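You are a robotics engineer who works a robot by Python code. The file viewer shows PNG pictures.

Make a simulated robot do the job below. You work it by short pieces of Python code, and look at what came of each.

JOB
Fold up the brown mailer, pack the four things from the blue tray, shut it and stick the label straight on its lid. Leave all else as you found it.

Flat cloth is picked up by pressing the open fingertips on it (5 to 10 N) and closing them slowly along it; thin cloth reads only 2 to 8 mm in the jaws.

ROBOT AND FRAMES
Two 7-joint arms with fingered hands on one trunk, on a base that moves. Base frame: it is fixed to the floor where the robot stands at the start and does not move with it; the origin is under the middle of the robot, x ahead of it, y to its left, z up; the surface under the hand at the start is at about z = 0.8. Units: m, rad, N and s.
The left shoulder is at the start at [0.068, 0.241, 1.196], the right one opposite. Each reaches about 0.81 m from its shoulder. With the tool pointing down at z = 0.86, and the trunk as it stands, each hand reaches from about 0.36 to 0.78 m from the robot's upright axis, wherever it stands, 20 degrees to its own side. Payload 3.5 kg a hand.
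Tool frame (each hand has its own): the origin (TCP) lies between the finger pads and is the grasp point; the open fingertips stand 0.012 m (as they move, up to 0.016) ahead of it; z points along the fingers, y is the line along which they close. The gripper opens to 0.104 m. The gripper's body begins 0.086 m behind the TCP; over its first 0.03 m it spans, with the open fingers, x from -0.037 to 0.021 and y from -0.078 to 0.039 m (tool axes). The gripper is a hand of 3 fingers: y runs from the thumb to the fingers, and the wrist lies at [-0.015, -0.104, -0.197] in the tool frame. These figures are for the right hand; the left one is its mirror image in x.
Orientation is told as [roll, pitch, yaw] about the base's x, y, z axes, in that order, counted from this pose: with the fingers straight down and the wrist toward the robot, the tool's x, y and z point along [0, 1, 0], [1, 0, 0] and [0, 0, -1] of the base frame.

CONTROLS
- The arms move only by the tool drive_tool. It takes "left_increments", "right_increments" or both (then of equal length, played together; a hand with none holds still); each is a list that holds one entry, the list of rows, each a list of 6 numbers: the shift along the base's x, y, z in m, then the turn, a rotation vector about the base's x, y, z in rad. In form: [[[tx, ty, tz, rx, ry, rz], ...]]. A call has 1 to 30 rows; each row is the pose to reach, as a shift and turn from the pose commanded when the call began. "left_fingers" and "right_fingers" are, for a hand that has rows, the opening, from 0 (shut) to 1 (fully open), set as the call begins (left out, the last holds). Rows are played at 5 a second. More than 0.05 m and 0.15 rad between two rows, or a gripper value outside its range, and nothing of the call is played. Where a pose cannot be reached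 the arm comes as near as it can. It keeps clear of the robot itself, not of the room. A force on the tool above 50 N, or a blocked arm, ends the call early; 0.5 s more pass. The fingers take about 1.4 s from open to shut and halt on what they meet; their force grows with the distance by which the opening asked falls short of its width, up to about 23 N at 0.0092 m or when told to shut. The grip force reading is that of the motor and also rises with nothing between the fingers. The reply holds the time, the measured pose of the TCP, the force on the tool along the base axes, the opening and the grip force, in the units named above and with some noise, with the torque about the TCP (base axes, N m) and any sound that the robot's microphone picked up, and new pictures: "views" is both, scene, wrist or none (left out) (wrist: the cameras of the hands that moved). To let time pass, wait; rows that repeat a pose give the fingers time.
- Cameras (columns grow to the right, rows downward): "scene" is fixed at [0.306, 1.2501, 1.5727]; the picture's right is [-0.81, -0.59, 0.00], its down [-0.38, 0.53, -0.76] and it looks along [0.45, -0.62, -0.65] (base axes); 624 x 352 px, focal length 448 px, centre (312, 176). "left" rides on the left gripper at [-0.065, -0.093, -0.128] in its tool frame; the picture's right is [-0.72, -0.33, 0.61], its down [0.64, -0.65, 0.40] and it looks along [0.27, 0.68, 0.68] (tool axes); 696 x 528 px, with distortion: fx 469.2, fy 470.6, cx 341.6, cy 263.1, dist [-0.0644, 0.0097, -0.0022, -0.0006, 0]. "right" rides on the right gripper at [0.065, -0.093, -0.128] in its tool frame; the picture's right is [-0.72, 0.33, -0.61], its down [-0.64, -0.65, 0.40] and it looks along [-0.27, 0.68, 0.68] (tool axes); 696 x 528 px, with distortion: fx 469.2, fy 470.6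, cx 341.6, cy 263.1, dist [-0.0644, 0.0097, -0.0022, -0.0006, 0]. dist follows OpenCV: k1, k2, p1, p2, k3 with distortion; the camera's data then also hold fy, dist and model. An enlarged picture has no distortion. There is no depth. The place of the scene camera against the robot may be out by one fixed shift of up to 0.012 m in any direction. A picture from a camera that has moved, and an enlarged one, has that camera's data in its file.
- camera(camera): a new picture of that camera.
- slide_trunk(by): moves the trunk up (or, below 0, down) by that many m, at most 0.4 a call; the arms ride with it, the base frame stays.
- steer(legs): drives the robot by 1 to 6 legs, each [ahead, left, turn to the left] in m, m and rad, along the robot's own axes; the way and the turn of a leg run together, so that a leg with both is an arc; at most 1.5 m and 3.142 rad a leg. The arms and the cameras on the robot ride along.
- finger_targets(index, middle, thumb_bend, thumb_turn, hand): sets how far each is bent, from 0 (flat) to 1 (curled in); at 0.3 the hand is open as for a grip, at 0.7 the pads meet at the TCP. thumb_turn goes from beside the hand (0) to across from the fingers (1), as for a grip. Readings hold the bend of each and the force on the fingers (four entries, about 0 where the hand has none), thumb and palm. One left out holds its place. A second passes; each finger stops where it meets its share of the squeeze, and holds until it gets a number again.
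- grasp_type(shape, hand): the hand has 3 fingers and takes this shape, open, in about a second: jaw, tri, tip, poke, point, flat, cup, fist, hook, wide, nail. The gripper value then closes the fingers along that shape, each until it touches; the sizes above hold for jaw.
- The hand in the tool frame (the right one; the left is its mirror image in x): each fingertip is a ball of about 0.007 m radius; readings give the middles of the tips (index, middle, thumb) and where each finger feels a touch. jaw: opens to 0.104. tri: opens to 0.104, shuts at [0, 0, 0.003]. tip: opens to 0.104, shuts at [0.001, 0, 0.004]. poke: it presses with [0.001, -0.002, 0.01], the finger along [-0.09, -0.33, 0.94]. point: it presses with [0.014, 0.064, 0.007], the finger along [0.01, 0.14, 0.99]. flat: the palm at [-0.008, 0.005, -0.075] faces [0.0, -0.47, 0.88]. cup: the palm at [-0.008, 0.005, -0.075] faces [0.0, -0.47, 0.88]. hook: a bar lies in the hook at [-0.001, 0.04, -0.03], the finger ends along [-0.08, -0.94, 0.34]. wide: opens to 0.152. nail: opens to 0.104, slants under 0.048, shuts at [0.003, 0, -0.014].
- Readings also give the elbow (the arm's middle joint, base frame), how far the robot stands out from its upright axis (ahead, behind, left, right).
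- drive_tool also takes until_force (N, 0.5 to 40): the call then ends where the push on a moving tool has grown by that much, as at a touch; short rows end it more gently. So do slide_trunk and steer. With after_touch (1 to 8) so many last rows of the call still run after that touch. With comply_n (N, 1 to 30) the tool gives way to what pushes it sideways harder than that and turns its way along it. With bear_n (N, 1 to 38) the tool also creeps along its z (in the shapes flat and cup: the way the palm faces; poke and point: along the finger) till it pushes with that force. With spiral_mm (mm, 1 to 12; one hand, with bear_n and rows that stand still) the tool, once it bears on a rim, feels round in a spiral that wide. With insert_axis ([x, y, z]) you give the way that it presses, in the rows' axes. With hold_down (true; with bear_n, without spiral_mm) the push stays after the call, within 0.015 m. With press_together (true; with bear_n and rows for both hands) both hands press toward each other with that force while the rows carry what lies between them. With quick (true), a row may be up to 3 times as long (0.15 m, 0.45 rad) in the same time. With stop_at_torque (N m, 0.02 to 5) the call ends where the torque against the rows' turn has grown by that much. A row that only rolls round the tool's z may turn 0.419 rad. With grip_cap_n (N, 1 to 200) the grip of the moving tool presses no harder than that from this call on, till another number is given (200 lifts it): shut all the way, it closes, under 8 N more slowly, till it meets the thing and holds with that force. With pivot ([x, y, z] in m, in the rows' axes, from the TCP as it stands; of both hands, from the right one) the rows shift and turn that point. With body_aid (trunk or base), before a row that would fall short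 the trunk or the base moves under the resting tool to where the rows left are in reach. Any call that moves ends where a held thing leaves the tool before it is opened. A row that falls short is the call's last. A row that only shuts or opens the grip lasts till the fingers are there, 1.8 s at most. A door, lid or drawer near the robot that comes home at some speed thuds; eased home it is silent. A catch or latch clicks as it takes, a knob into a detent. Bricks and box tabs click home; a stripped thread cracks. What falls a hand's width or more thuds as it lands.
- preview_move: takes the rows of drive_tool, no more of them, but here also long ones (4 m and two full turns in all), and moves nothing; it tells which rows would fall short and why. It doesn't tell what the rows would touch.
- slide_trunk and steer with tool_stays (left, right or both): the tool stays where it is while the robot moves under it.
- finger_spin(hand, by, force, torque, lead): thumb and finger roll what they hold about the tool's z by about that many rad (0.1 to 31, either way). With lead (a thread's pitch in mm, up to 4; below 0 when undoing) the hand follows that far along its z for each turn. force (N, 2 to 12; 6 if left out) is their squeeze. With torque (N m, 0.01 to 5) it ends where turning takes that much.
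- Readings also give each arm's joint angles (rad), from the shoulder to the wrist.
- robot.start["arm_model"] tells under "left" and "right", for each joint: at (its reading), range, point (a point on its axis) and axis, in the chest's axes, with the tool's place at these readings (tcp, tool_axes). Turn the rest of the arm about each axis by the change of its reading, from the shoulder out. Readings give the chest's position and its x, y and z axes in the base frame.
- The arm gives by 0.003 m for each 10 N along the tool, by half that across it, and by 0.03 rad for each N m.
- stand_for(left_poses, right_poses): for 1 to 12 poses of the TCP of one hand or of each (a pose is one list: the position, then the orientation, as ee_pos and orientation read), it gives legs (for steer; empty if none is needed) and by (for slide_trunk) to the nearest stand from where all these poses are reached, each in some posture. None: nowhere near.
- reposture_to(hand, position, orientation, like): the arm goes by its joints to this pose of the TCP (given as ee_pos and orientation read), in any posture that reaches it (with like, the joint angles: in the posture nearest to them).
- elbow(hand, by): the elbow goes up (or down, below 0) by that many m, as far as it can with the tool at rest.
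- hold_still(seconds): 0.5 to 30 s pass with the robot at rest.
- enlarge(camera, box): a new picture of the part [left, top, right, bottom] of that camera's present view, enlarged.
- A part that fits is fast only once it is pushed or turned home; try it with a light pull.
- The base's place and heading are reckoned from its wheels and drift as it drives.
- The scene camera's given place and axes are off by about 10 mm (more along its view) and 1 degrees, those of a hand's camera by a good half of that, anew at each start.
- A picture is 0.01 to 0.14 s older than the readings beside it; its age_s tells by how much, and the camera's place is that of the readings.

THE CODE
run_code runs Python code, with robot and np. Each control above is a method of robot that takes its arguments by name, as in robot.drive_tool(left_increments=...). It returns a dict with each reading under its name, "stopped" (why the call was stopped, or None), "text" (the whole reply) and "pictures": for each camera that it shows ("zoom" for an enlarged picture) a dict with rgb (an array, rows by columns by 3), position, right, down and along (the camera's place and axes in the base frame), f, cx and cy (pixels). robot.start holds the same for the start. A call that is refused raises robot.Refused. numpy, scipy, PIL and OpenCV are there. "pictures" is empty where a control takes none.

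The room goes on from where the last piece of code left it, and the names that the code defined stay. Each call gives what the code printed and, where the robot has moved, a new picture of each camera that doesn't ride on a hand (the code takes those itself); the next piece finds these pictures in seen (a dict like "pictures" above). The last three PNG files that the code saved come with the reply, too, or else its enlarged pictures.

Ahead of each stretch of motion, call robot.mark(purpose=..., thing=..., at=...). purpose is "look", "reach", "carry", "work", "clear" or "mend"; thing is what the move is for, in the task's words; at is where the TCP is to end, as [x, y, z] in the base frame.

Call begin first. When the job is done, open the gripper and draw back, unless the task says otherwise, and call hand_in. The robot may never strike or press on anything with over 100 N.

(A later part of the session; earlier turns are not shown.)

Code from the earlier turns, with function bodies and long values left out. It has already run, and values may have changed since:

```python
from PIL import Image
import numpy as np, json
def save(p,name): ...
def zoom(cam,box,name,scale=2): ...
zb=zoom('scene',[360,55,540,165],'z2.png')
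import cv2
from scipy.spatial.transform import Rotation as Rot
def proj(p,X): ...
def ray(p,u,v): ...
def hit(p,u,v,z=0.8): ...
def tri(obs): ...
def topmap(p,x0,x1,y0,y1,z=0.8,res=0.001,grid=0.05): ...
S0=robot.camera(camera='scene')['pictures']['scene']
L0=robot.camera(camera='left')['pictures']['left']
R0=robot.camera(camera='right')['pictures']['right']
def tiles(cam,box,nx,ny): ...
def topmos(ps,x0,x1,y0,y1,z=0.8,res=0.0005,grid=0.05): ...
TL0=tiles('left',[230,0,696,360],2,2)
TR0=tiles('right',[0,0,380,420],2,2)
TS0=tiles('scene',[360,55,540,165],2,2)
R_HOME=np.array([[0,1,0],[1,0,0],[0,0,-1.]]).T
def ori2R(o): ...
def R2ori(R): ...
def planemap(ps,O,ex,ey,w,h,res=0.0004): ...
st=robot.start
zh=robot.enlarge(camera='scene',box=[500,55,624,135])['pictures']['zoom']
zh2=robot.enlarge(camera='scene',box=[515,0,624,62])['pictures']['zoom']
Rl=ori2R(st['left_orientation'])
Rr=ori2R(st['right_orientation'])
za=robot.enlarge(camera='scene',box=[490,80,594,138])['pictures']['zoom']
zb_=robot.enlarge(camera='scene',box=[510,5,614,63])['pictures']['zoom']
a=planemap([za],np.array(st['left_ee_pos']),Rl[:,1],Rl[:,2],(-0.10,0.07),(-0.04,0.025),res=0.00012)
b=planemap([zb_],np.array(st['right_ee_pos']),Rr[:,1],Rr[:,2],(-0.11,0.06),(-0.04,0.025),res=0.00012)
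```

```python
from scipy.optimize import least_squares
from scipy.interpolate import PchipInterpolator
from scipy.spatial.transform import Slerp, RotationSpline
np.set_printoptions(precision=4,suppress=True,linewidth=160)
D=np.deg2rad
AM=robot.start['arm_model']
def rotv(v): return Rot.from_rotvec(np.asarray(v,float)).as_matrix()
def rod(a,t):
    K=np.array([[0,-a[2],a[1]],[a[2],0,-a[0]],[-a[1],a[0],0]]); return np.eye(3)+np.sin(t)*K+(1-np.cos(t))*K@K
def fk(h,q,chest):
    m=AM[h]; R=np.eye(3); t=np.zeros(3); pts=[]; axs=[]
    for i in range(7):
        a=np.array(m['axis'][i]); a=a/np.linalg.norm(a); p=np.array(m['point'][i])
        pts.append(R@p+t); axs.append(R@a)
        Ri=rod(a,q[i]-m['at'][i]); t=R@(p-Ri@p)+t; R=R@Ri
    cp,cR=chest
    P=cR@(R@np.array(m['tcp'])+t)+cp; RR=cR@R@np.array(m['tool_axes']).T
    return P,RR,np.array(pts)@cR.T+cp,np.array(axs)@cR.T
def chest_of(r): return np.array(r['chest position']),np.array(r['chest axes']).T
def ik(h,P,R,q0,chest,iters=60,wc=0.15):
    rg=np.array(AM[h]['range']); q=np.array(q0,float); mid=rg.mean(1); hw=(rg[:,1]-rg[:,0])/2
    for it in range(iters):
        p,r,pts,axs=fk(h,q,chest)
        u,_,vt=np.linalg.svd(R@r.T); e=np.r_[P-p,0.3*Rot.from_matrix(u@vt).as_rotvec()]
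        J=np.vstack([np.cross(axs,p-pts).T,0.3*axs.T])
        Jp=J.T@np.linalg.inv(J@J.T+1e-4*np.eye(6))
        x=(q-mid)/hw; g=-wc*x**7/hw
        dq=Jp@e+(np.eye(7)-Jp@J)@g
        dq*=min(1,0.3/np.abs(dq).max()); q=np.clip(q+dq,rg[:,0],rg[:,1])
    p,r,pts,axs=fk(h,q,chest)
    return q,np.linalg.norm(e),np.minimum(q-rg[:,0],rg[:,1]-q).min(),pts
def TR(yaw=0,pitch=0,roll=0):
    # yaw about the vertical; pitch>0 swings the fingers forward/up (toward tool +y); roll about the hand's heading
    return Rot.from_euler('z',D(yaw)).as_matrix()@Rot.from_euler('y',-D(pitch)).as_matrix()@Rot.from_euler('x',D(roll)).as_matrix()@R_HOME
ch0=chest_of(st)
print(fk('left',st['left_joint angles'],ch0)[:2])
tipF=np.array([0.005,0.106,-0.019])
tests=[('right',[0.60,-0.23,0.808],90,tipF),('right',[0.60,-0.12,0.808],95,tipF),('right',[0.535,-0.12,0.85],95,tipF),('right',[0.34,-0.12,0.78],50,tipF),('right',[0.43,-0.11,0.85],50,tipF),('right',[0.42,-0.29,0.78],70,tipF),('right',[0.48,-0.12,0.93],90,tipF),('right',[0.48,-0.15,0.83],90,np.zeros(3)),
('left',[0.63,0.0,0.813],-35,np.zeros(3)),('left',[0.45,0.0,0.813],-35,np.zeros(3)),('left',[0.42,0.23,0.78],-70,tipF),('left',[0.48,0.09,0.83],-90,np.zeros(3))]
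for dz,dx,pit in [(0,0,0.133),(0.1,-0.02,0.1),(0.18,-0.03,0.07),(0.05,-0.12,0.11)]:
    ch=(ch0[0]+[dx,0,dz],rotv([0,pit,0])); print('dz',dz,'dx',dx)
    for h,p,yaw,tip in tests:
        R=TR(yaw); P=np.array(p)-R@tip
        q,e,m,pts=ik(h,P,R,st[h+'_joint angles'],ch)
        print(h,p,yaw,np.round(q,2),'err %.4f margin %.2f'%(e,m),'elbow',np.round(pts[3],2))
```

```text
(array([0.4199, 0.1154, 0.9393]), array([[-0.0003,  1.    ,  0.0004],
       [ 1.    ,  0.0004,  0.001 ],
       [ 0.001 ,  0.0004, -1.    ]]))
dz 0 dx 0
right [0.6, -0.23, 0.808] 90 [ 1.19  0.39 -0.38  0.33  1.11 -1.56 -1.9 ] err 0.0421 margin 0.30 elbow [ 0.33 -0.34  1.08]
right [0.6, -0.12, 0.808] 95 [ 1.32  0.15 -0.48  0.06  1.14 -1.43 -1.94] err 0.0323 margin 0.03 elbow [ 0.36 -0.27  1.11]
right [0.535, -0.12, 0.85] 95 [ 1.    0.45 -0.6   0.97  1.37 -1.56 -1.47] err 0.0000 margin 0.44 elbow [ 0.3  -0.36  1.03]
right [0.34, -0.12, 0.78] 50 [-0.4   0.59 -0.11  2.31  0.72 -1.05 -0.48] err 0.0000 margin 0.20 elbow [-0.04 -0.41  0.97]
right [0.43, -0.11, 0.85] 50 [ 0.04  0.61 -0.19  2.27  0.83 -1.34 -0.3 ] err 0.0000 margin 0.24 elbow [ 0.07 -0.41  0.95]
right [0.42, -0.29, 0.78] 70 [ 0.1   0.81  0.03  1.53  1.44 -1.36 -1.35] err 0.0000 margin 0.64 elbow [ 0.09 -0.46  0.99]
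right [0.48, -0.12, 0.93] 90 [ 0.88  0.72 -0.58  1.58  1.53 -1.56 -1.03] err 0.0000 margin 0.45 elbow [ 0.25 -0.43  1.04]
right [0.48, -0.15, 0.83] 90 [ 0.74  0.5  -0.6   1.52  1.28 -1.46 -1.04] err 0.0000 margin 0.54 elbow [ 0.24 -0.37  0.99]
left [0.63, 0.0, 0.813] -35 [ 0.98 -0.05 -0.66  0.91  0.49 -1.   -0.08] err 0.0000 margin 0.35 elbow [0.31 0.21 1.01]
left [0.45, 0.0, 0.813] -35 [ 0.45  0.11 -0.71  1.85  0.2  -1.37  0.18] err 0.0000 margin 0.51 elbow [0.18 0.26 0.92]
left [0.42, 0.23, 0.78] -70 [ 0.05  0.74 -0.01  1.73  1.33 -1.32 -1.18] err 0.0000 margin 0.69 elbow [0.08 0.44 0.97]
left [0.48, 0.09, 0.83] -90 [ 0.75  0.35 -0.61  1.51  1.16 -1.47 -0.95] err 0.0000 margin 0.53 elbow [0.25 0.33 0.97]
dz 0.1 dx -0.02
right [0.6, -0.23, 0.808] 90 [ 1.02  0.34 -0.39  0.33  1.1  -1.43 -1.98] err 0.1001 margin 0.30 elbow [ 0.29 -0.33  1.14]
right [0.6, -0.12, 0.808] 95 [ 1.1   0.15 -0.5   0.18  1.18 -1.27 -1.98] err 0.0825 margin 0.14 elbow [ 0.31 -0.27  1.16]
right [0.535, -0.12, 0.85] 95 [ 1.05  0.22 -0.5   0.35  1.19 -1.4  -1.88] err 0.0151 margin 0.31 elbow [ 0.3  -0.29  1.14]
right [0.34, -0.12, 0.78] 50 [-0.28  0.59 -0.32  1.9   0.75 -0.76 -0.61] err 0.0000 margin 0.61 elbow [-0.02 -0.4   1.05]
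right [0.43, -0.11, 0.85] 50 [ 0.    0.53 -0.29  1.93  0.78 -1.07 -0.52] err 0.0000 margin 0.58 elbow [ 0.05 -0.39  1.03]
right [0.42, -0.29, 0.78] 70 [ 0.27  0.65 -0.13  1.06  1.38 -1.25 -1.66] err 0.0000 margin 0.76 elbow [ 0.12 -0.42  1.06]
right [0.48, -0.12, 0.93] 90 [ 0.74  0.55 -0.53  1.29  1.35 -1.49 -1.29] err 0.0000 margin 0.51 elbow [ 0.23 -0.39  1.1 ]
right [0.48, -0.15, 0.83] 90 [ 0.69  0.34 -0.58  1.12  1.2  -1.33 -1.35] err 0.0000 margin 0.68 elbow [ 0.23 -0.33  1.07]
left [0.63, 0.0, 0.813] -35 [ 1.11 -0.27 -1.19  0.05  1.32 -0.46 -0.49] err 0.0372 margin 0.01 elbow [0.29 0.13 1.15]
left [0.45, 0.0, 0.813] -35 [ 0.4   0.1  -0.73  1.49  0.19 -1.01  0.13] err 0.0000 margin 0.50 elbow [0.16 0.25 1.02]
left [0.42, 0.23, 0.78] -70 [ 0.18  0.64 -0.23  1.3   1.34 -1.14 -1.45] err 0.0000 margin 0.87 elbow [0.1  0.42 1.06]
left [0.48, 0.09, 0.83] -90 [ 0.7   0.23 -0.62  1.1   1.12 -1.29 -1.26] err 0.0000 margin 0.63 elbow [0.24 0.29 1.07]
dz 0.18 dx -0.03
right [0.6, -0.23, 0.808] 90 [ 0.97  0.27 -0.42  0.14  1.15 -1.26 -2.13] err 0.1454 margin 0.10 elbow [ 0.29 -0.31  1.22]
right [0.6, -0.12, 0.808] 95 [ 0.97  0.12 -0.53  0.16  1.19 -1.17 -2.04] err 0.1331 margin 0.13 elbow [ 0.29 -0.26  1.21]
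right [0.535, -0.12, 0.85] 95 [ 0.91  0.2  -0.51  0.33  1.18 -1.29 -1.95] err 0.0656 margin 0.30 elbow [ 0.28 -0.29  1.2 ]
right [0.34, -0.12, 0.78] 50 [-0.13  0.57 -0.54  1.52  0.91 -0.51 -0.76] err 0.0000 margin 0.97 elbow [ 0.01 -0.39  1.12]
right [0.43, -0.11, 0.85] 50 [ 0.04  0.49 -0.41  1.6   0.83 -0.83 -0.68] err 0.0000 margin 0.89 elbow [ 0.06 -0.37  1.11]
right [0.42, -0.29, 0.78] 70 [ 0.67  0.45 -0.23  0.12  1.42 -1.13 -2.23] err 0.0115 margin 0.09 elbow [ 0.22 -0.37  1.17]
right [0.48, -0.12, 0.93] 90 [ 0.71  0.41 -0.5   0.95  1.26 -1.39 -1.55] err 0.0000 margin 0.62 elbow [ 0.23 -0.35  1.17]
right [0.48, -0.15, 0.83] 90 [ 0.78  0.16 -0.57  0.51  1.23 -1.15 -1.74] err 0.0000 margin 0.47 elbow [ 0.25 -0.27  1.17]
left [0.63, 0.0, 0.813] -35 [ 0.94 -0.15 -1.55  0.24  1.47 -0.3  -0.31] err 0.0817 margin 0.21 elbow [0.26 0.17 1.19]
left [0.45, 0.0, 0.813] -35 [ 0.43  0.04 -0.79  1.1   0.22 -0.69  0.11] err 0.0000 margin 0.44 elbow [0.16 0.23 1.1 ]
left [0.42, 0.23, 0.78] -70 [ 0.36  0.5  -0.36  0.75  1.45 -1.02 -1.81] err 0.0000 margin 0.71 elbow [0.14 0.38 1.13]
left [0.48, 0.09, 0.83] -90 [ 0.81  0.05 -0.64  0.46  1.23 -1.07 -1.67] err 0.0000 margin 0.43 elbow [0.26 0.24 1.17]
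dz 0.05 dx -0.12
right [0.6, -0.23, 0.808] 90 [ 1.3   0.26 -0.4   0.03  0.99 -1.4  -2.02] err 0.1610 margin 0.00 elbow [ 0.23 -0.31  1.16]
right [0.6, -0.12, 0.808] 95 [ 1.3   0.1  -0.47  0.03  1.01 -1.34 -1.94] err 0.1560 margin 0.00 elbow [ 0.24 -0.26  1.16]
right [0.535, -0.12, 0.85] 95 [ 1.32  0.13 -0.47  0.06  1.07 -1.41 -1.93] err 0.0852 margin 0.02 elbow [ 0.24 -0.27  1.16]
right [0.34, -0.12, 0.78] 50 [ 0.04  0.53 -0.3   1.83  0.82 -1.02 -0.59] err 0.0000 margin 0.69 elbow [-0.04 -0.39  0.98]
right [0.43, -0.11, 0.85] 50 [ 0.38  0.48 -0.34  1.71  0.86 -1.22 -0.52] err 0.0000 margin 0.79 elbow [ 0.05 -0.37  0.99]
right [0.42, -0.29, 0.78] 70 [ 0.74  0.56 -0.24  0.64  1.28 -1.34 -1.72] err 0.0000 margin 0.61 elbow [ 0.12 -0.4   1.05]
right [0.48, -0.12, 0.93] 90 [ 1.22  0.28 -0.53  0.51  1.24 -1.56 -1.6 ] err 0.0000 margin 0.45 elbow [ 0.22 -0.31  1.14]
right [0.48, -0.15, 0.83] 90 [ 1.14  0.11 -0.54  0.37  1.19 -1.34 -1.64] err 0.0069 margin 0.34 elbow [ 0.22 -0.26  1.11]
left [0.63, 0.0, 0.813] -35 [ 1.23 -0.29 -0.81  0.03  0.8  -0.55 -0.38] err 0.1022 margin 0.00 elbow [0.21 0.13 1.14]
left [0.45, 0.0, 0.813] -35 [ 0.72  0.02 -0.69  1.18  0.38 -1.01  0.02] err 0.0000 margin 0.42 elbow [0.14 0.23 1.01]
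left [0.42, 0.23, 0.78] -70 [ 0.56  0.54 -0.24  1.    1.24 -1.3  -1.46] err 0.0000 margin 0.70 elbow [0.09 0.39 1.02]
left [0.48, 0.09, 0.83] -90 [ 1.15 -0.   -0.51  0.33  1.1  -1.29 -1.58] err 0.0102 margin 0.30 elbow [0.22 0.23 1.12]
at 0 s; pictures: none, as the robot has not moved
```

```python
tests=[('right',[0.61,-0.25,0.808],85,tipF),('right',[0.61,-0.12,0.808],95,tipF),('right',[0.54,-0.12,0.85],100,tipF),('right',[0.34,-0.12,0.78],60,tipF),('right',[0.34,-0.12,0.78],80,tipF),('right',[0.43,-0.11,0.85],60,tipF),('right',[0.42,-0.29,0.78],80,tipF),('right',[0.48,-0.12,0.93],90,tipF),('right',[0.48,-0.15,0.83],90,np.zeros(3)),
('left',[0.63,0.0,0.813],-35,np.zeros(3)),('left',[0.45,0.0,0.813],-35,np.zeros(3)),('left',[0.42,0.23,0.78],-80,tipF),('left',[0.48,0.09,0.83],-90,np.zeros(3)),('left',[0.58,0.16,0.84],-80,tipF)]
for dz,dx,pit in [(0,0.08,0.133),(0,0.11,0.133)]:
    ch=(ch0[0]+[dx,0,dz],rotv([0,pit,0])); print('dz',dz,'dx',dx)
    for h,p,yaw,tip in tests:
        R=TR(yaw); P=np.array(p)-R@tip
        q,e,m,pts=ik(h,P,R,st[h+'_joint angles'],ch)
        print(h,p,yaw,np.round(q,2),'err %.4f margin %.2f'%(e,m),'elbow',np.round(pts[3],2))
def pose6(P,R): return list(map(float,P))+list(map(float,R2ori(R)))
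rp=[pose6(np.array(p)-TR(y)@t,TR(y)) for h,p,y,t in tests if h=='right']
lp=[pose6(np.array(p)-TR(y)@t,TR(y)) for h,p,y,t in tests if h=='left']
print(robot.stand_for(left_poses=lp,right_poses=rp))
```

```text
dz 0 dx 0.08
right [0.61, -0.25, 0.808] 85 [ 0.88  0.6  -0.41  0.82  1.36 -1.55 -1.66] err 0.0000 margin 0.46 elbow [ 0.34 -0.4   1.03]
right [0.61, -0.12, 0.808] 95 [ 0.95  0.41 -0.57  0.88  1.31 -1.51 -1.56] err 0.0000 margin 0.49 elbow [ 0.37 -0.35  1.02]
right [0.54, -0.12, 0.85] 100 [ 0.82  0.62 -0.63  1.37  1.47 -1.55 -1.35] err 0.0000 margin 0.45 elbow [ 0.33 -0.4   1.01]
right [0.34, -0.12, 0.78] 60 [-0.65  0.61  0.02  2.38  0.86 -1.01 -0.77] err 0.0000 margin 0.13 elbow [-0.01 -0.41  1.  ]
right [0.34, -0.12, 0.78] 80 [-0.36  0.71 -0.06  2.22  1.13 -1.22 -1.05] err 0.0000 margin 0.29 elbow [ 0.06 -0.44  0.98]
right [0.43, -0.11, 0.85] 60 [-0.19  0.67 -0.06  2.4   0.95 -1.32 -0.5 ] err 0.0000 margin 0.11 elbow [ 0.1  -0.43  0.96]
right [0.42, -0.29, 0.78] 80 [-0.12  0.87  0.13  1.65  1.53 -1.4  -1.51] err 0.0000 margin 0.61 elbow [ 0.13 -0.47  1.  ]
right [0.48, -0.12, 0.93] 90 [ 0.62  0.87 -0.44  1.95  1.55 -1.52 -0.89] err 0.0000 margin 0.49 elbow [ 0.27 -0.46  1.03]
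right [0.48, -0.15, 0.83] 90 [ 0.51  0.62 -0.54  1.89  1.25 -1.44 -0.88] err 0.0000 margin 0.56 elbow [ 0.27 -0.4   0.97]
left [0.63, 0.0, 0.813] -35 [ 0.72  0.05 -0.67  1.43  0.35 -1.21  0.08] err 0.0000 margin 0.45 elbow [0.33 0.24 0.96]
left [0.45, 0.0, 0.813] -35 [ 0.24  0.14 -0.77  2.11  0.05 -1.45  0.22] err 0.0000 margin 0.41 elbow [0.2  0.26 0.9 ]
left [0.42, 0.23, 0.78] -80 [-0.16  0.82  0.07  1.85  1.43 -1.33 -1.33] err 0.0000 margin 0.66 elbow [0.12 0.46 0.99]
left [0.48, 0.09, 0.83] -90 [ 0.55  0.46 -0.61  1.88  1.12 -1.47 -0.78] err 0.0000 margin 0.54 elbow [0.28 0.36 0.95]
left [0.58, 0.16, 0.84] -80 [ 0.58  0.64 -0.33  1.52  1.31 -1.49 -1.13] err 0.0000 margin 0.51 elbow [0.28 0.41 0.99]
dz 0 dx 0.11
right [0.61, -0.25, 0.808] 85 [ 0.73  0.69 -0.38  1.06  1.42 -1.53 -1.57] err 0.0000 margin 0.47 elbow [ 0.34 -0.42  1.01]
right [0.61, -0.12, 0.808] 95 [ 0.83  0.49 -0.57  1.12  1.35 -1.5  -1.46] err 0.0000 margin 0.50 elbow [ 0.37 -0.37  1.  ]
right [0.54, -0.12, 0.85] 100 [ 0.72  0.68 -0.59  1.53  1.48 -1.54 -1.29] err 0.0000 margin 0.47 elbow [ 0.33 -0.42  1.01]
right [0.34, -0.12, 0.78] 60 [-0.78  0.57  0.06  2.42  0.85 -0.96 -0.84] err 0.0000 margin 0.10 elbow [-0.   -0.4   1.02]
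right [0.34, -0.12, 0.78] 80 [-0.5   0.69  0.    2.29  1.11 -1.19 -1.09] err 0.0000 margin 0.23 elbow [ 0.06 -0.43  0.99]
right [0.43, -0.11, 0.85] 60 [-0.33  0.66  0.01  2.48  0.93 -1.3  -0.52] err 0.0000 margin 0.03 elbow [ 0.1  -0.43  0.97]
right [0.42, -0.29, 0.78] 80 [-0.26  0.85  0.23  1.74  1.53 -1.39 -1.52] err 0.0000 margin 0.62 elbow [ 0.13 -0.47  1.01]
right [0.48, -0.12, 0.93] 90 [ 0.5   0.91 -0.37  2.07  1.55 -1.5  -0.85] err 0.0000 margin 0.44 elbow [ 0.27 -0.47  1.03]
right [0.48, -0.15, 0.83] 90 [ 0.42  0.66 -0.51  2.01  1.23 -1.43 -0.84] err 0.0000 margin 0.50 elbow [ 0.27 -0.41  0.97]
left [0.63, 0.0, 0.813] -35 [ 0.63  0.07 -0.68  1.57  0.31 -1.27  0.11] err 0.0000 margin 0.47 elbow [0.34 0.24 0.94]
left [0.45, 0.0, 0.813] -35 [ 0.16  0.15 -0.8   2.19 -0.02 -1.46  0.22] err 0.0000 margin 0.33 elbow [0.21 0.26 0.9 ]
left [0.42, 0.23, 0.78] -80 [-0.3   0.82  0.15  1.93  1.43 -1.31 -1.35] err 0.0000 margin 0.58 elbow [0.12 0.46 1.  ]
left [0.48, 0.09, 0.83] -90 [ 0.48  0.5  -0.61  2.    1.09 -1.46 -0.73] err 0.0000 margin 0.51 elbow [0.29 0.37 0.95]
left [0.58, 0.16, 0.84] -80 [ 0.47  0.69 -0.28  1.66  1.33 -1.48 -1.08] err 0.0000 margin 0.53 elbow [0.28 0.43 0.98]
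{'stopped': None, 'text': 'legs: [[0.225, -0.075, 0.0]]\nby: 0.1', 'legs': [[0.225, -0.075, 0.0]], 'by': 0.1, 'pictures': {}}
at 0 s; pictures: scene
```

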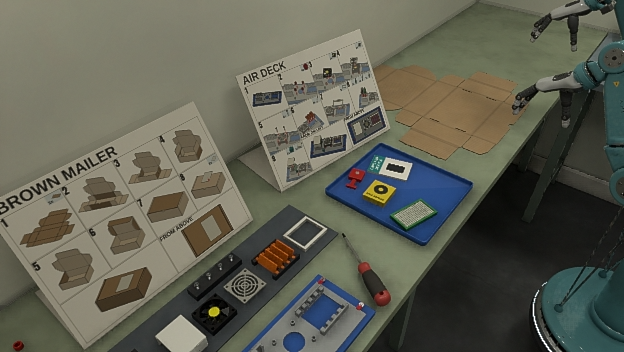

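```python
def mp(x1,y1,c,r,z=0.803,res=0.0005): return np.array([x1-r*res,y1-c*res,z])
Lp={'sFL':(394,921),'sBL':(402,751.5),'fwL':(375,1149),'notch':(618,1161),'feL1':(228,1104),'feL2':(276,1131),'beL1':(252,552),'beL2':(304,530),'beL3':(248,655),'wL1':(301,266),'wL2':(296,382),'swLf':(224,991),'swLb':(240,666),'lidL':(436,214)}
Rp={'sFR':(456,939),'sBR':(461.5,770),'fwR':(459,1164),'feR1':(606,1132),'feR2':(556,1156),'beR1':(624,582),'beR2':(575,555),'beR3':(621,684),'wR1':(600,287),'wR2':(596,404),'swRf':(618,1022),'swRb':(629,697),'iwRf':(776,1012),'iwRb':(787,714),'lidR':(469,223)}
Sp={'sFL':(384,926),'sBL':(392,758),'sFR':(846.5,953.5),'sBR':(854,786),'fwL':(361,1150),'fwR':(841,1177),'notch':(604,1164),'feL1':(219,1106),'feL2':(266,1132),'beL1':(245,561),'beL2':(296,539),'beL3':(241,660),'beR1':(1015,606),'beR2':(968,579),'beR3':(1011,707),'wR1':(995,321),'wR2':(990,436),'swLf':(215,993),'swLb':(230,673),'swRf':(1003,1040),'swRb':(1017,720),'iwLf':(59,970),'iwLb':(73,677),'iwRf':(1161,1035),'iwRb':(1173,742),'lidR':(867,253)}
def camR(p): return np.array([p['right'],p['down'],p['along']]).T
def nrm(p,X):
    d=camR(p).T@(X-p['position']); return d[:2]/d[2]
OBS=[]
for k,v in Lp.items(): OBS.append(('left',L0,k,nrm(L0,mp(1.08,0.28,*v))))
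for k,v in Rp.items(): OBS.append(('right',R0,k,nrm(R0,mp(1.08,0.08,*v))))
for k,v in Sp.items(): OBS.append(('scene',S0,k,nrm(S0,mp(1.06,0.28,*v))))
# symmetric outline, box frame (u back, v left)
sym={'sF':(-0.0425,0.116),'sB':(0.0425,0.116),'fw':(-0.155,0.12),'fe1':(-0.136,0.194),'fe2':(-0.149,0.168),'be1':(0.136,0.194),'be2':(0.149,0.168),'be3':(0.087,0.194),'w1':(0.283,0.175),'w2':(0.224,0.175),'swf':(-0.081,0.198),'swb':(0.081,0.198),'iwf':(-0.0745,0.278),'iwb':(0.0745,0.278),'lid':(0.315,0.108),'notch':(-0.155,0)}
keys=list(sym)
def corr(p,c):
    q=dict(p); R=camR(p); q['position']=p['position']+R@c[:3]; R2=R@rotv(c[3:]); q['right'],q['down'],q['along']=R2.T; return q
def res(x):
    cams={'left':x[0:6],'right':x[6:12],'scene':x[12:18]}; bx,by,bt,bz=x[18:22]; pts=dict(zip(keys,x[22:].reshape(-1,2)))
    out=[]
    for c,p,k,n in OBS:
        s=1 if 'L' in k else -1; kk=k if k=='notch' else k.replace('L','').replace('R','')
        u,v=pts[kk]; v=0 if k=='notch' else v*s
        X=np.array([bx+u*np.cos(bt)-v*np.sin(bt),by+u*np.sin(bt)+v*np.cos(bt),bz])
        out+=list((nrm(corr(p,cams[c]),X)-n)/(0.0012 if c!='scene' else 0.0005))
    out+=list(x[0:3]/0.004)+list(x[3:6]/0.007)+list(x[6:9]/0.004)+list(x[9:12]/0.007)+list(x[12:15]/0.011)+list(x[15:18]/0.012)
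    out+=[(pts['sF'][0]+pts['sB'][0])/1e-4,pts['notch'][1]/1e-3,(bz-0.803)/0.01]
    return np.array(out)
x0=np.r_[np.zeros(18),0.656,-0.033,-0.04,0.803,np.array([sym[k] for k in keys]).ravel()]
sol=least_squares(res,x0,x_scale=0.01); x=sol.x
print(np.sqrt(np.mean(sol.fun**2))); print(x[:18].reshape(3,6)); print(x[18:22],np.rad2deg(x[20]))
for k,p in zip(keys,x[22:].reshape(-1,2)): print(k,p)
CAL={'left':x[0:6].copy(),'right':x[6:12].copy(),'scene':x[12:18].copy()}
```

```text
0.42173962143708577
[[ 0.0006  0.001   0.0024 -0.      0.0011 -0.0061]
 [ 0.0021 -0.0004 -0.002  -0.012  -0.0038  0.006 ]
 [ 0.003   0.0018  0.0008  0.0057 -0.0137 -0.0081]]
[ 0.6558 -0.035  -0.0418  0.8021] -2.3959997698800963
sF [-0.0423  0.1167]
sB [0.0423 0.1168]
fw [-0.1552  0.1214]
fe1 [-0.1369  0.195 ]
fe2 [-0.1494  0.1704]
be1 [0.1378 0.1953]
be2 [0.1502 0.1703]
be3 [0.0871 0.1953]
w1 [0.2818 0.1781]
w2 [0.2238 0.1781]
swf [-0.0811  0.1994]
swb [0.0808 0.1993]
iwf [-0.0739  0.2786]
iwb [0.0743 0.2787]
lid [0.312  0.1121]
notch [-0.1556  0.    ]
at 0 s; pictures: none, as the robot has not moved
```

```python
TH=0.003
BOX=dict(x=0.6558,y=-0.035,yaw=-2.4,z=0.8006,tilt=0,F=0,B=0,lid=0,flap=0,wL=0,wR=0,eFL=0,eFR=0,eBL=0,eBR=0,sL=0,sR=0,iL=0,iR=0)
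def HM(R=np.eye(3),t=(0,0,0)):
    M=np.eye(4); M[:3,:3]=R; M[:3,3]=t; return M
def child(M,o,d,ang):
    # panel frame: x = outward from the hinge, z = inner face normal, y = along the hinge
    d=np.array([d[0],d[1],0.]); R=np.array([d,np.cross([0,0,1],d),[0,0,1]]).T
    return M@HM(R@rod([0,-1,0],D(ang)),[o[0],o[1],0])
def boxM(B): return HM(rod([0,0,1],D(B['yaw']))@rod([0,-1,0],D(B['tilt']))@rod([1,0,0],D(B.get('roll',0))),[B['x'],B['y'],B['z']])
def panels(B):
    M=boxM(B); P={}
    rect=lambda L,w:[(0,-w),(L,-w),(L,w),(0,w)]
    P['base']=(M,[(-0.08,-0.1232),(0.08,-0.1232),(0.08,0.1232),(-0.08,0.1232)])
    F=child(M,(-0.08,0),(-1,0),B['F']); P['F']=(F,rect(0.0753,0.1208))
    K=child(M,(0.08,0),(1,0),B['B']); P['B']=(K,rect(0.0755,0.1208))
    ear=[(0,0.003),(0.070,0.003),(0.0745,0.007),(0.0745,0.057),(0.0495,0.0697),(0,0.0725)]
    for nm,Pm,s in [('eFL',F,-1),('eFR',F,1),('eBL',K,1),('eBR',K,-1)]:
        P[nm]=(child(Pm,(0,s*0.1208),(0,s),B[nm]),[(a,-s*b) for a,b in ear])
    Ld=child(K,(0.0755,0),(1,0),B['lid']); P['lid']=(Ld,rect(0.1570,0.1115))
    wing=[(0,0.002),(0.015,0.005),(0.030,0.014),(0.044,0.030),(0.0666,0.068),(0.0666,0.126),(0,0.149)]
    for nm,s in [('wL',1),('wR',-1)]: P[nm]=(child(Ld,(0,s*0.1115),(0,s),B[nm]),[(a,-s*b) for a,b in wing])
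    P['flap']=(child(Ld,(0.157,0),(1,0),B['flap']),[(0,-0.107),(0.05,-0.106),(0.064,-0.101),(0.071,-0.087),(0.071,0.087),(0.064,0.101),(0.05,0.106),(0,0.107)])
    for nm,s in [('L',1),('R',-1)]:
        S=child(M,(0,s*0.1232),(0,s),B['s'+nm]); P['s'+nm]=(S,rect(0.0762,0.081))
        a1=B.get('t'+nm,B['i'+nm]/2)
        T=child(S,(0.0762,0),(1,0),a1); P['t'+nm]=(T,rect(0.0065,0.0775))
        P['i'+nm]=(child(T,(0.0065,0),(1,0),B['i'+nm]-a1),[(0,-0.0775),(0.0728,-0.074),(0.0728,-0.057),(0.0758,-0.057),(0.0758,-0.028),(0.0728,-0.028),(0.0728,0.028),(0.0758,0.028),(0.0758,0.057),(0.0728,0.057),(0.0728,0.074),(0,0.0775)])
    return P
def ppt(B,nm,a,b,w=0.0): return (panels(B)[nm][0]@[a,b,w,1])[:3]
def bpt(B,u,v,w=0.0): return (boxM(B)@[u,v,w,1])[:3]
def cal(p,cam): return corr(p,CAL[cam])
def draw_poly(im,p,pts,col,sc,closed=True):
    pts=np.array(pts); 
    if closed: pts=np.vstack([pts,pts[:1]])
    for a,b in zip(pts[:-1],pts[1:]):
        X=a+(b-a)*np.linspace(0,1,12)[:,None]; uv,z=proj(p,X)
        d=(X-p['position'])@camR(p); ok=(z>0.02)&(np.hypot(d[:,0],d[:,1])<1.3*z)
        uv=(uv+0.5)*sc-0.5
        for i in range(11):
            if ok[i] and ok[i+1]: cv2.line(im,tuple((uv[i]*16).astype(int)),tuple((uv[i+1]*16).astype(int)),col,1,cv2.LINE_AA,4)
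def overlay(p,B=None,name=None,sc=2,gain=1.3,pts=None,only=None):
    im=cv2.resize(np.clip(p['rgb']*float(gain),0,255).astype(np.uint8),None,fx=sc,fy=sc,interpolation=cv2.INTER_CUBIC)
    if B is not None:
        for nm,(M,poly) in panels(B).items():
            if only and nm not in only: continue
            draw_poly(im,p,[(M@[a,b,TH/2,1])[:3] for a,b in poly],(0,255,255),sc)
    for X in (pts if pts is not None else []):
        uv,z=proj(p,X); cv2.circle(im,tuple(((uv+0.5)*sc-0.5).astype(int)),4,(255,0,255),1)
    if name: Image.fromarray(im).save(name)
    return im
def shot(cam,box=None):
    p=robot.camera(camera=cam)['pictures'][cam] if box is None else robot.enlarge(camera=cam,box=box)['pictures']['zoom']
    q=cal(p,cam); q['raw']=p; q['cam']=cam; return q
overlay(cal(zb,'scene'),BOX,'m1.png'); overlay(cal(L0,'left'),BOX,'m2.png')
for uv in [(320,486),(450,396),(690,234)]: print('edge L',hit(cal(L0,'left'),*uv,0.7991))
for uv in [(0,455),(120,526)]: print('edge R',hit(cal(R0,'right'),*uv,0.7991))
Image.fromarray(np.vstack([topmos([cal(L0,'left')],0.40,0.52,-0.35,0.35,z=0.7991,grid=0.01),topmos([cal(R0,'right')],0.40,0.52,-0.35,0.35,z=0.7991,grid=0.01),topmos([cal(S0,'scene')],0.40,0.52,-0.35,0.35,z=0.7991,grid=0.01)])).save('m3.png')
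```

```text
edge L [0.4476 0.2429 0.7991]
edge L [0.4468 0.1318 0.7991]
edge L [ 0.4402 -0.0251  0.7991]
edge R [ 0.44   -0.1824  0.7991]
edge R [ 0.4397 -0.2591  0.7991]
at 0 s; pictures: m1.png, m2.png, m3.png
```

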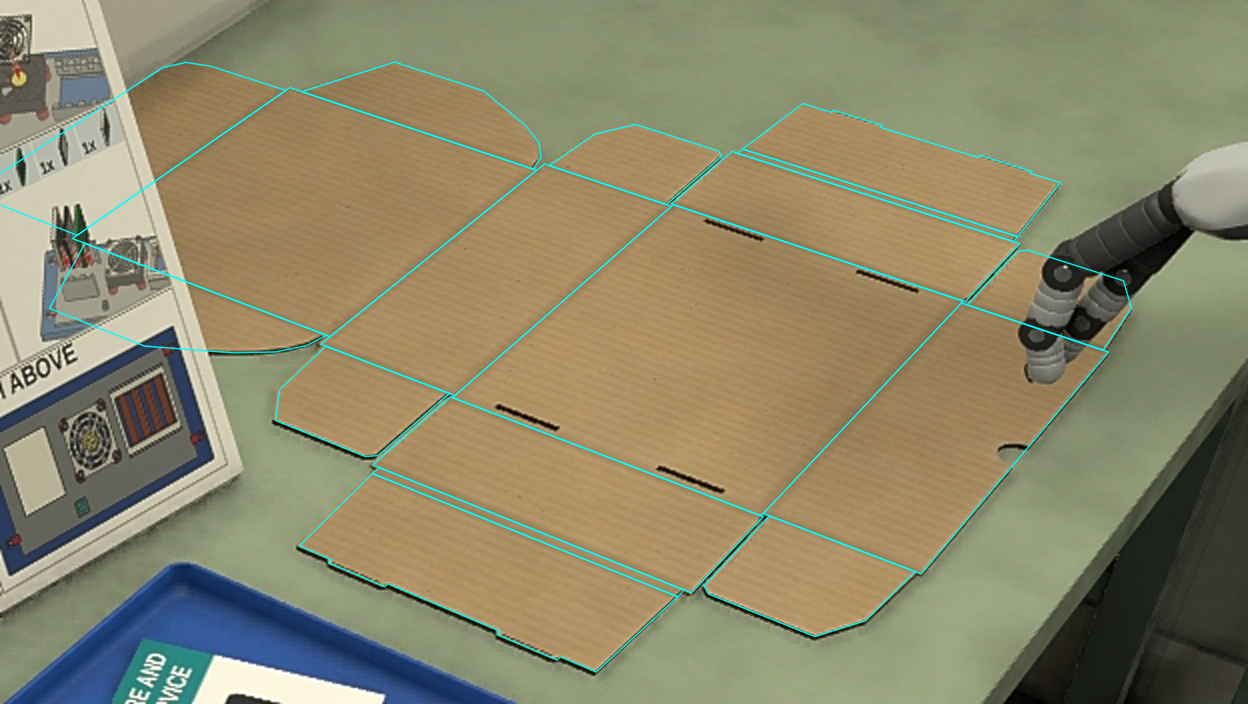

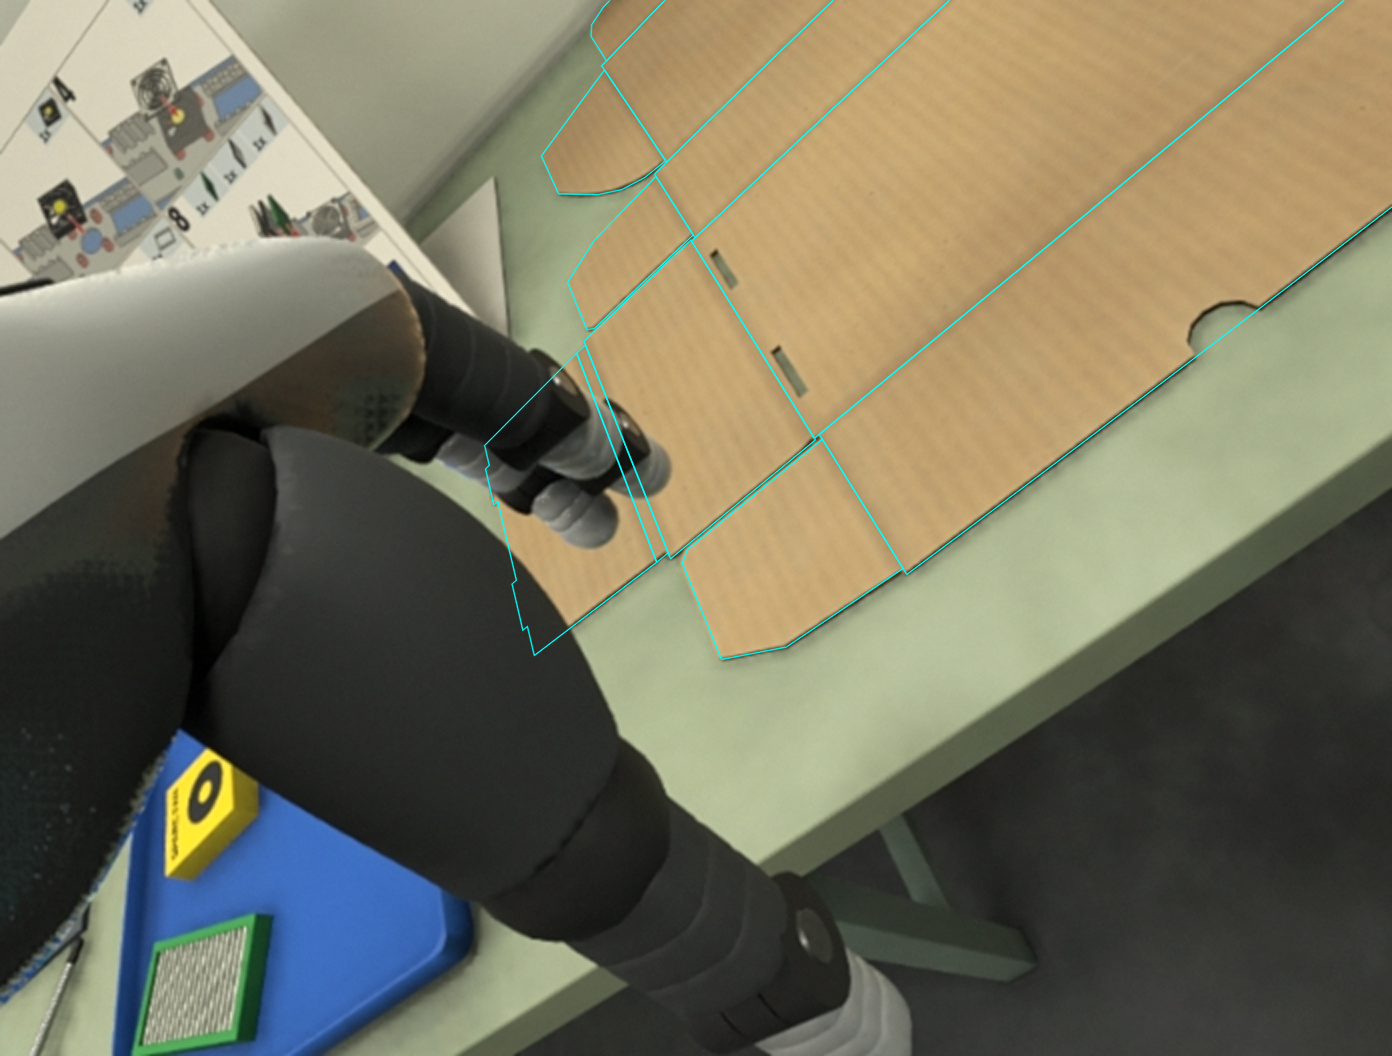

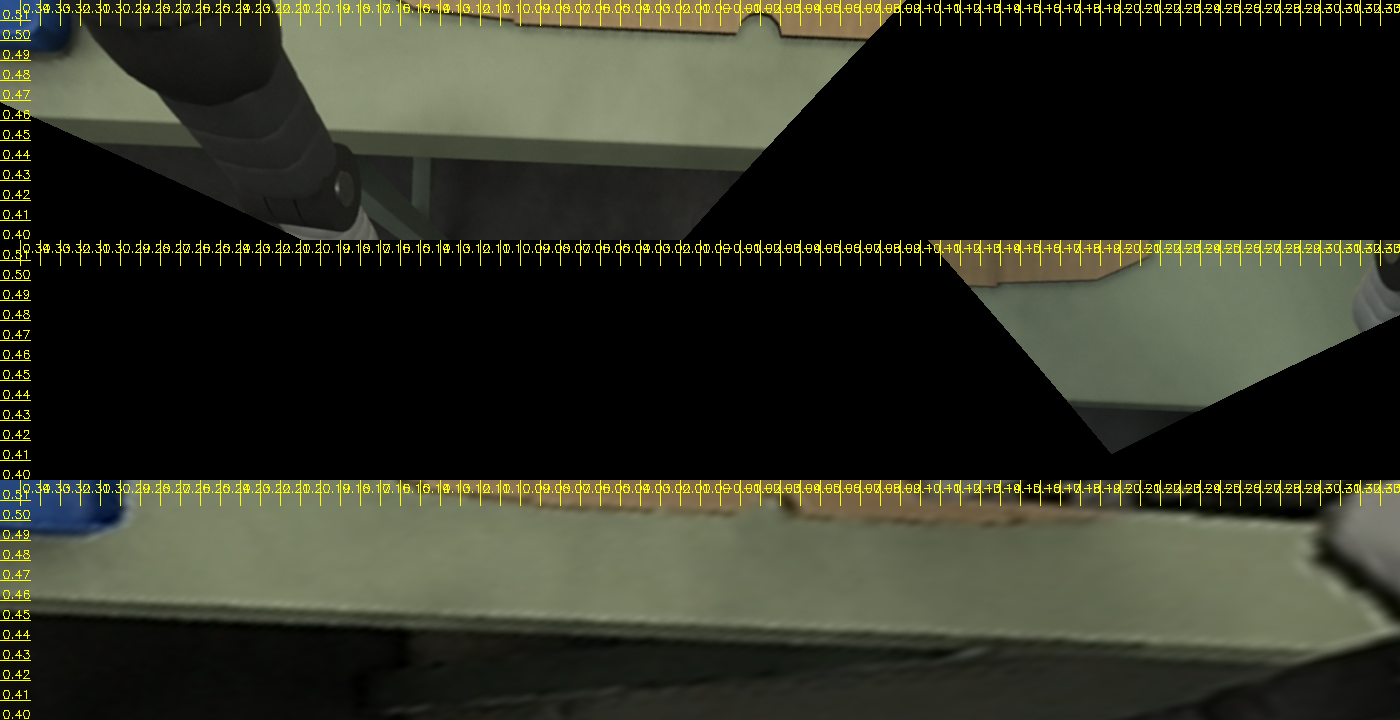

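```python
from scipy.interpolate import CubicSpline
LAST=dict(robot.start); CMD={}
def meas(h,r=None):
    r=r or LAST; return np.array(r[h+'_ee_pos']),ori2R(r[h+'_orientation'])
def sync(h=None):
    for k in ([h] if h else ['left','right']): CMD[k]=meas(k)
sync()
def tips(h,r=None):
    r=r or LAST; P,R=meas(h,r); return np.array(r[h+'_fingertips'])@R.T+P
def brief(r,hs=('left','right')):
    print('t',r['t'],'stopped:',r['stopped'],[ (k,r[k]) for k in r if ('sound' in k or 'mean' in k or 'heard' in k)])
    known=set(robot.start.keys())
    extra=[l for l in r['text'].split('\n') if l.split(':')[0] not in known and 'mean' not in l.split(':')[0]]
    if extra: print('  extra:',extra)
    for h in hs:
        print(' ',h,r[h+'_ee_pos'],np.round(np.rad2deg(r[h+'_orientation']),1),'F',r[h+'_contact_force'],'T',r[h+'_wrist_torque'],'w',r[h+'_gripper_width'],'g',r[h+'_grip_force'],'ff',r[h+'_finger forces'])
def upd(r,show=True):
    global LAST
    if 'left_ee_pos' in r: LAST=r
    if show: brief(r)
    return r
def interp(start,wps,step=0.04,astep=0.125,n=None,ease=True,smooth=True):
    Ps=[start[0]]+[np.array(w[0],float) for w in wps]; Rs=[start[1]]+[w[1] for w in wps]
    seg=[max(np.linalg.norm(Ps[i+1]-Ps[i])/step,Rot.from_matrix(Rs[i+1]@Rs[i].T).magnitude()/astep,1e-3) for i in range(len(wps))]
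    s=np.r_[0,np.cumsum(seg)]
    fp=PchipInterpolator(s,np.array(Ps)) if smooth and len(wps)>1 else (lambda t: np.array([np.interp(t,s,np.array(Ps)[:,k]) for k in range(3)]).T)
    fr=Slerp(s,Rot.from_matrix(Rs))
    N=n or max(1,int(np.ceil(s[-1]*(1.12 if ease else 1))))
    while True:
        t=np.arange(1,N+1)/N
        if ease and N>3:
            v=np.ones(N); v[0]=v[-1]=0.55; t=np.cumsum(v)/v.sum()
        tt=np.clip(t*s[-1],0,s[-1]); out=list(zip(fp(tt),fr(tt).as_matrix()))
        al=[start]+out
        ok=all(np.linalg.norm(al[i+1][0]-al[i][0])<0.0485 and Rot.from_matrix(al[i+1][1]@al[i][1].T).magnitude()<0.146 for i in range(N))
        if ok: return out
        if n: raise ValueError('need more rows')
        N+=1
def torows(h,poses):
    P0,R0_=CMD[h]; return [[list(map(float,np.r_[P-P0,Rot.from_matrix(R@R0_.T).as_rotvec()])) for P,R in poses]]
def play(left=None,right=None,lf=None,rf=None,show=True,**kw):
    n=max(len(left or []),len(right or [])); ps={}
    for h,p in (('left',left),('right',right)):
        if p: ps[h]=list(p)+[p[-1]]*(n-len(p))
    for i in range(0,n,30):
        a=dict(kw)
        for h,p in ps.items(): a[h+'_increments']=torows(h,p[i:i+30])
        if lf is not None: a['left_fingers']=float(lf)
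        if rf is not None: a['right_fingers']=float(rf)
        r=upd(robot.drive_tool(**a),show)
        for h,p in ps.items():
            if r['stopped'] or 'bear_n' in kw or 'comply_n' in kw: sync(h)
            else: CMD[h]=p[i:i+30][-1]
        if r['stopped']: break
    return r
def prev(left=None,right=None):
    a={}; n=max(len(left or []),len(right or []))
    for h,p in (('left',left),('right',right)):
        if p:
            p=list(p)+[p[-1]]*(n-len(p)); idx=np.unique(np.linspace(0,n-1,min(n,30)).round().astype(int)); a[h+'_increments']=torows(h,[p[i] for i in idx])
    print(robot.preview_move(**a)['text'])
def mark(purpose,thing,at): robot.mark(purpose=purpose,thing=thing,at=[float(a) for a in at])
mark('reach','brown mailer',[0.494,0.086,0.939])
r=upd(robot.steer(legs=[[0.075,-0.03,0.0]])); print(r['robot x, y, heading'],r['chest position'])
mark('reach','brown mailer',r['right_ee_pos'])
r=upd(robot.grasp_type(shape='flat',hand='right')); sync()
print(r['text'])
zh2=shot('scene',[490,0,594,58])
P,R=meas('right')
Image.fromarray(planemap([zh2],P,R[:,1],R[:,2],(-0.16,0.14),(-0.16,0.04),res=0.0003)).save('m1.png')
R1=shot('right'); L1=shot('left'); overlay(R1,BOX,'m2.png'); overlay(L1,BOX,'m3.png')
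```

```text
t 1.4 stopped: None []
  left [0.4957, 0.0868, 0.9379] [ 0.  -0.1  0.1] F [0.6, 0.5, -0.6] T [0.0, 0.02, -0.03] w 0.1036 g 0.1 ff [0.1, 0.1, 0.0, 0.1, 0.0, 0.0]
  right [0.5747, -0.2767, 0.9857] [ 0.1 -0.1  0.1] F [-0.1, -0.5, 1.1] T [0.01, 0.01, 0.02] w 0.1037 g 0.1 ff [0.0, 0.0, 0.1, 0.0, 0.0, 0.0]
[0.07, -0.0327, 0.002] [0.1239, -0.0289, 1.1984]
t 2.3 stopped: None []
  left [0.4957, 0.0869, 0.9382] [ 0.  -0.1  0.1] F [0.4, -0.2, 0.4] T [0.01, 0.02, -0.02] w 0.1036 g 0.0 ff [0.0, 0.1, 0.0, 0.0, 0.0, 0.1]
  right [0.5747, -0.2767, 0.9861] [ 0.1 -0.1  0.1] F [0.7, -0.3, 0.2] T [-0.03, 0.0, -0.04] w 0.0 g 0.0 ff [0.1, 0.1, 0.0, 0.0, 0.1, 0.0]
t: 2.3
left_ee_pos: [0.4957, 0.0869, 0.9382]
left_orientation: [0.0, -0.001, 0.001]
left_contact_force: [0.4, -0.2, 0.4]
left_wrist_torque: [0.01, 0.02, -0.02]
left_gripper_width: 0.1036
left_grip_force: 0.0
left_shape: jaw
left_bend: [0.3, 0.3, 0.3, 0.97]
left_finger forces: [0.0, 0.1, 0.0, 0.0, 0.0, 0.1]
left_fingertips: [[-0.0058, 0.058, 0.0029], [0.011, 0.0588, 0.0037], [-0.0008, -0.0586, 0.0023]]
left_joint angles: [0.398, -0.031, -0.445, 2.351, -0.208, -2.007, 0.318]
left_elbow: [0.2478, 0.1889, 0.9133]
right_ee_pos: [0.5747, -0.2767, 0.9861]
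right_orientation: [0.001, -0.001, 0.002]
right_contact_force: [0.7, -0.3, 0.2]
right_wrist_torque: [-0.03, 0.0, -0.04]
right_gripper_width: 0.0
right_grip_force: 0.0
right_shape: flat
right_bend: [0.02, 0.01, 0.33, 0.13]
right_finger forces: [0.1, 0.1, 0.0, 0.0, 0.1, 0.0]
right_fingertips: [[0.0108, 0.0933, -0.02], [-0.0113, 0.1045, -0.0174], [0.0491, 0.0507, -0.045]]
right_joint angles: [0.667, 0.356, -0.145, 2.149, 0.36, -1.953, 0.333]
right_elbow: [0.3127, -0.3677, 0.9663]
trunk travel left (down, up): [-0.293, 0.461]
robot x, y, heading: [0.0704, -0.0329, 0.002]
stands out: [0.613, 0.24, 0.299, 0.406]
chest position: [0.1237, -0.0289, 1.1985]
chest axes: [[0.9911, 0.0009, -0.1332], [-0.0009, 1.0, 0.0], [0.1332, 0.0001, 0.9911]]
at 2 s; pictures: scene, m1.png, m2.png, m3.png
```

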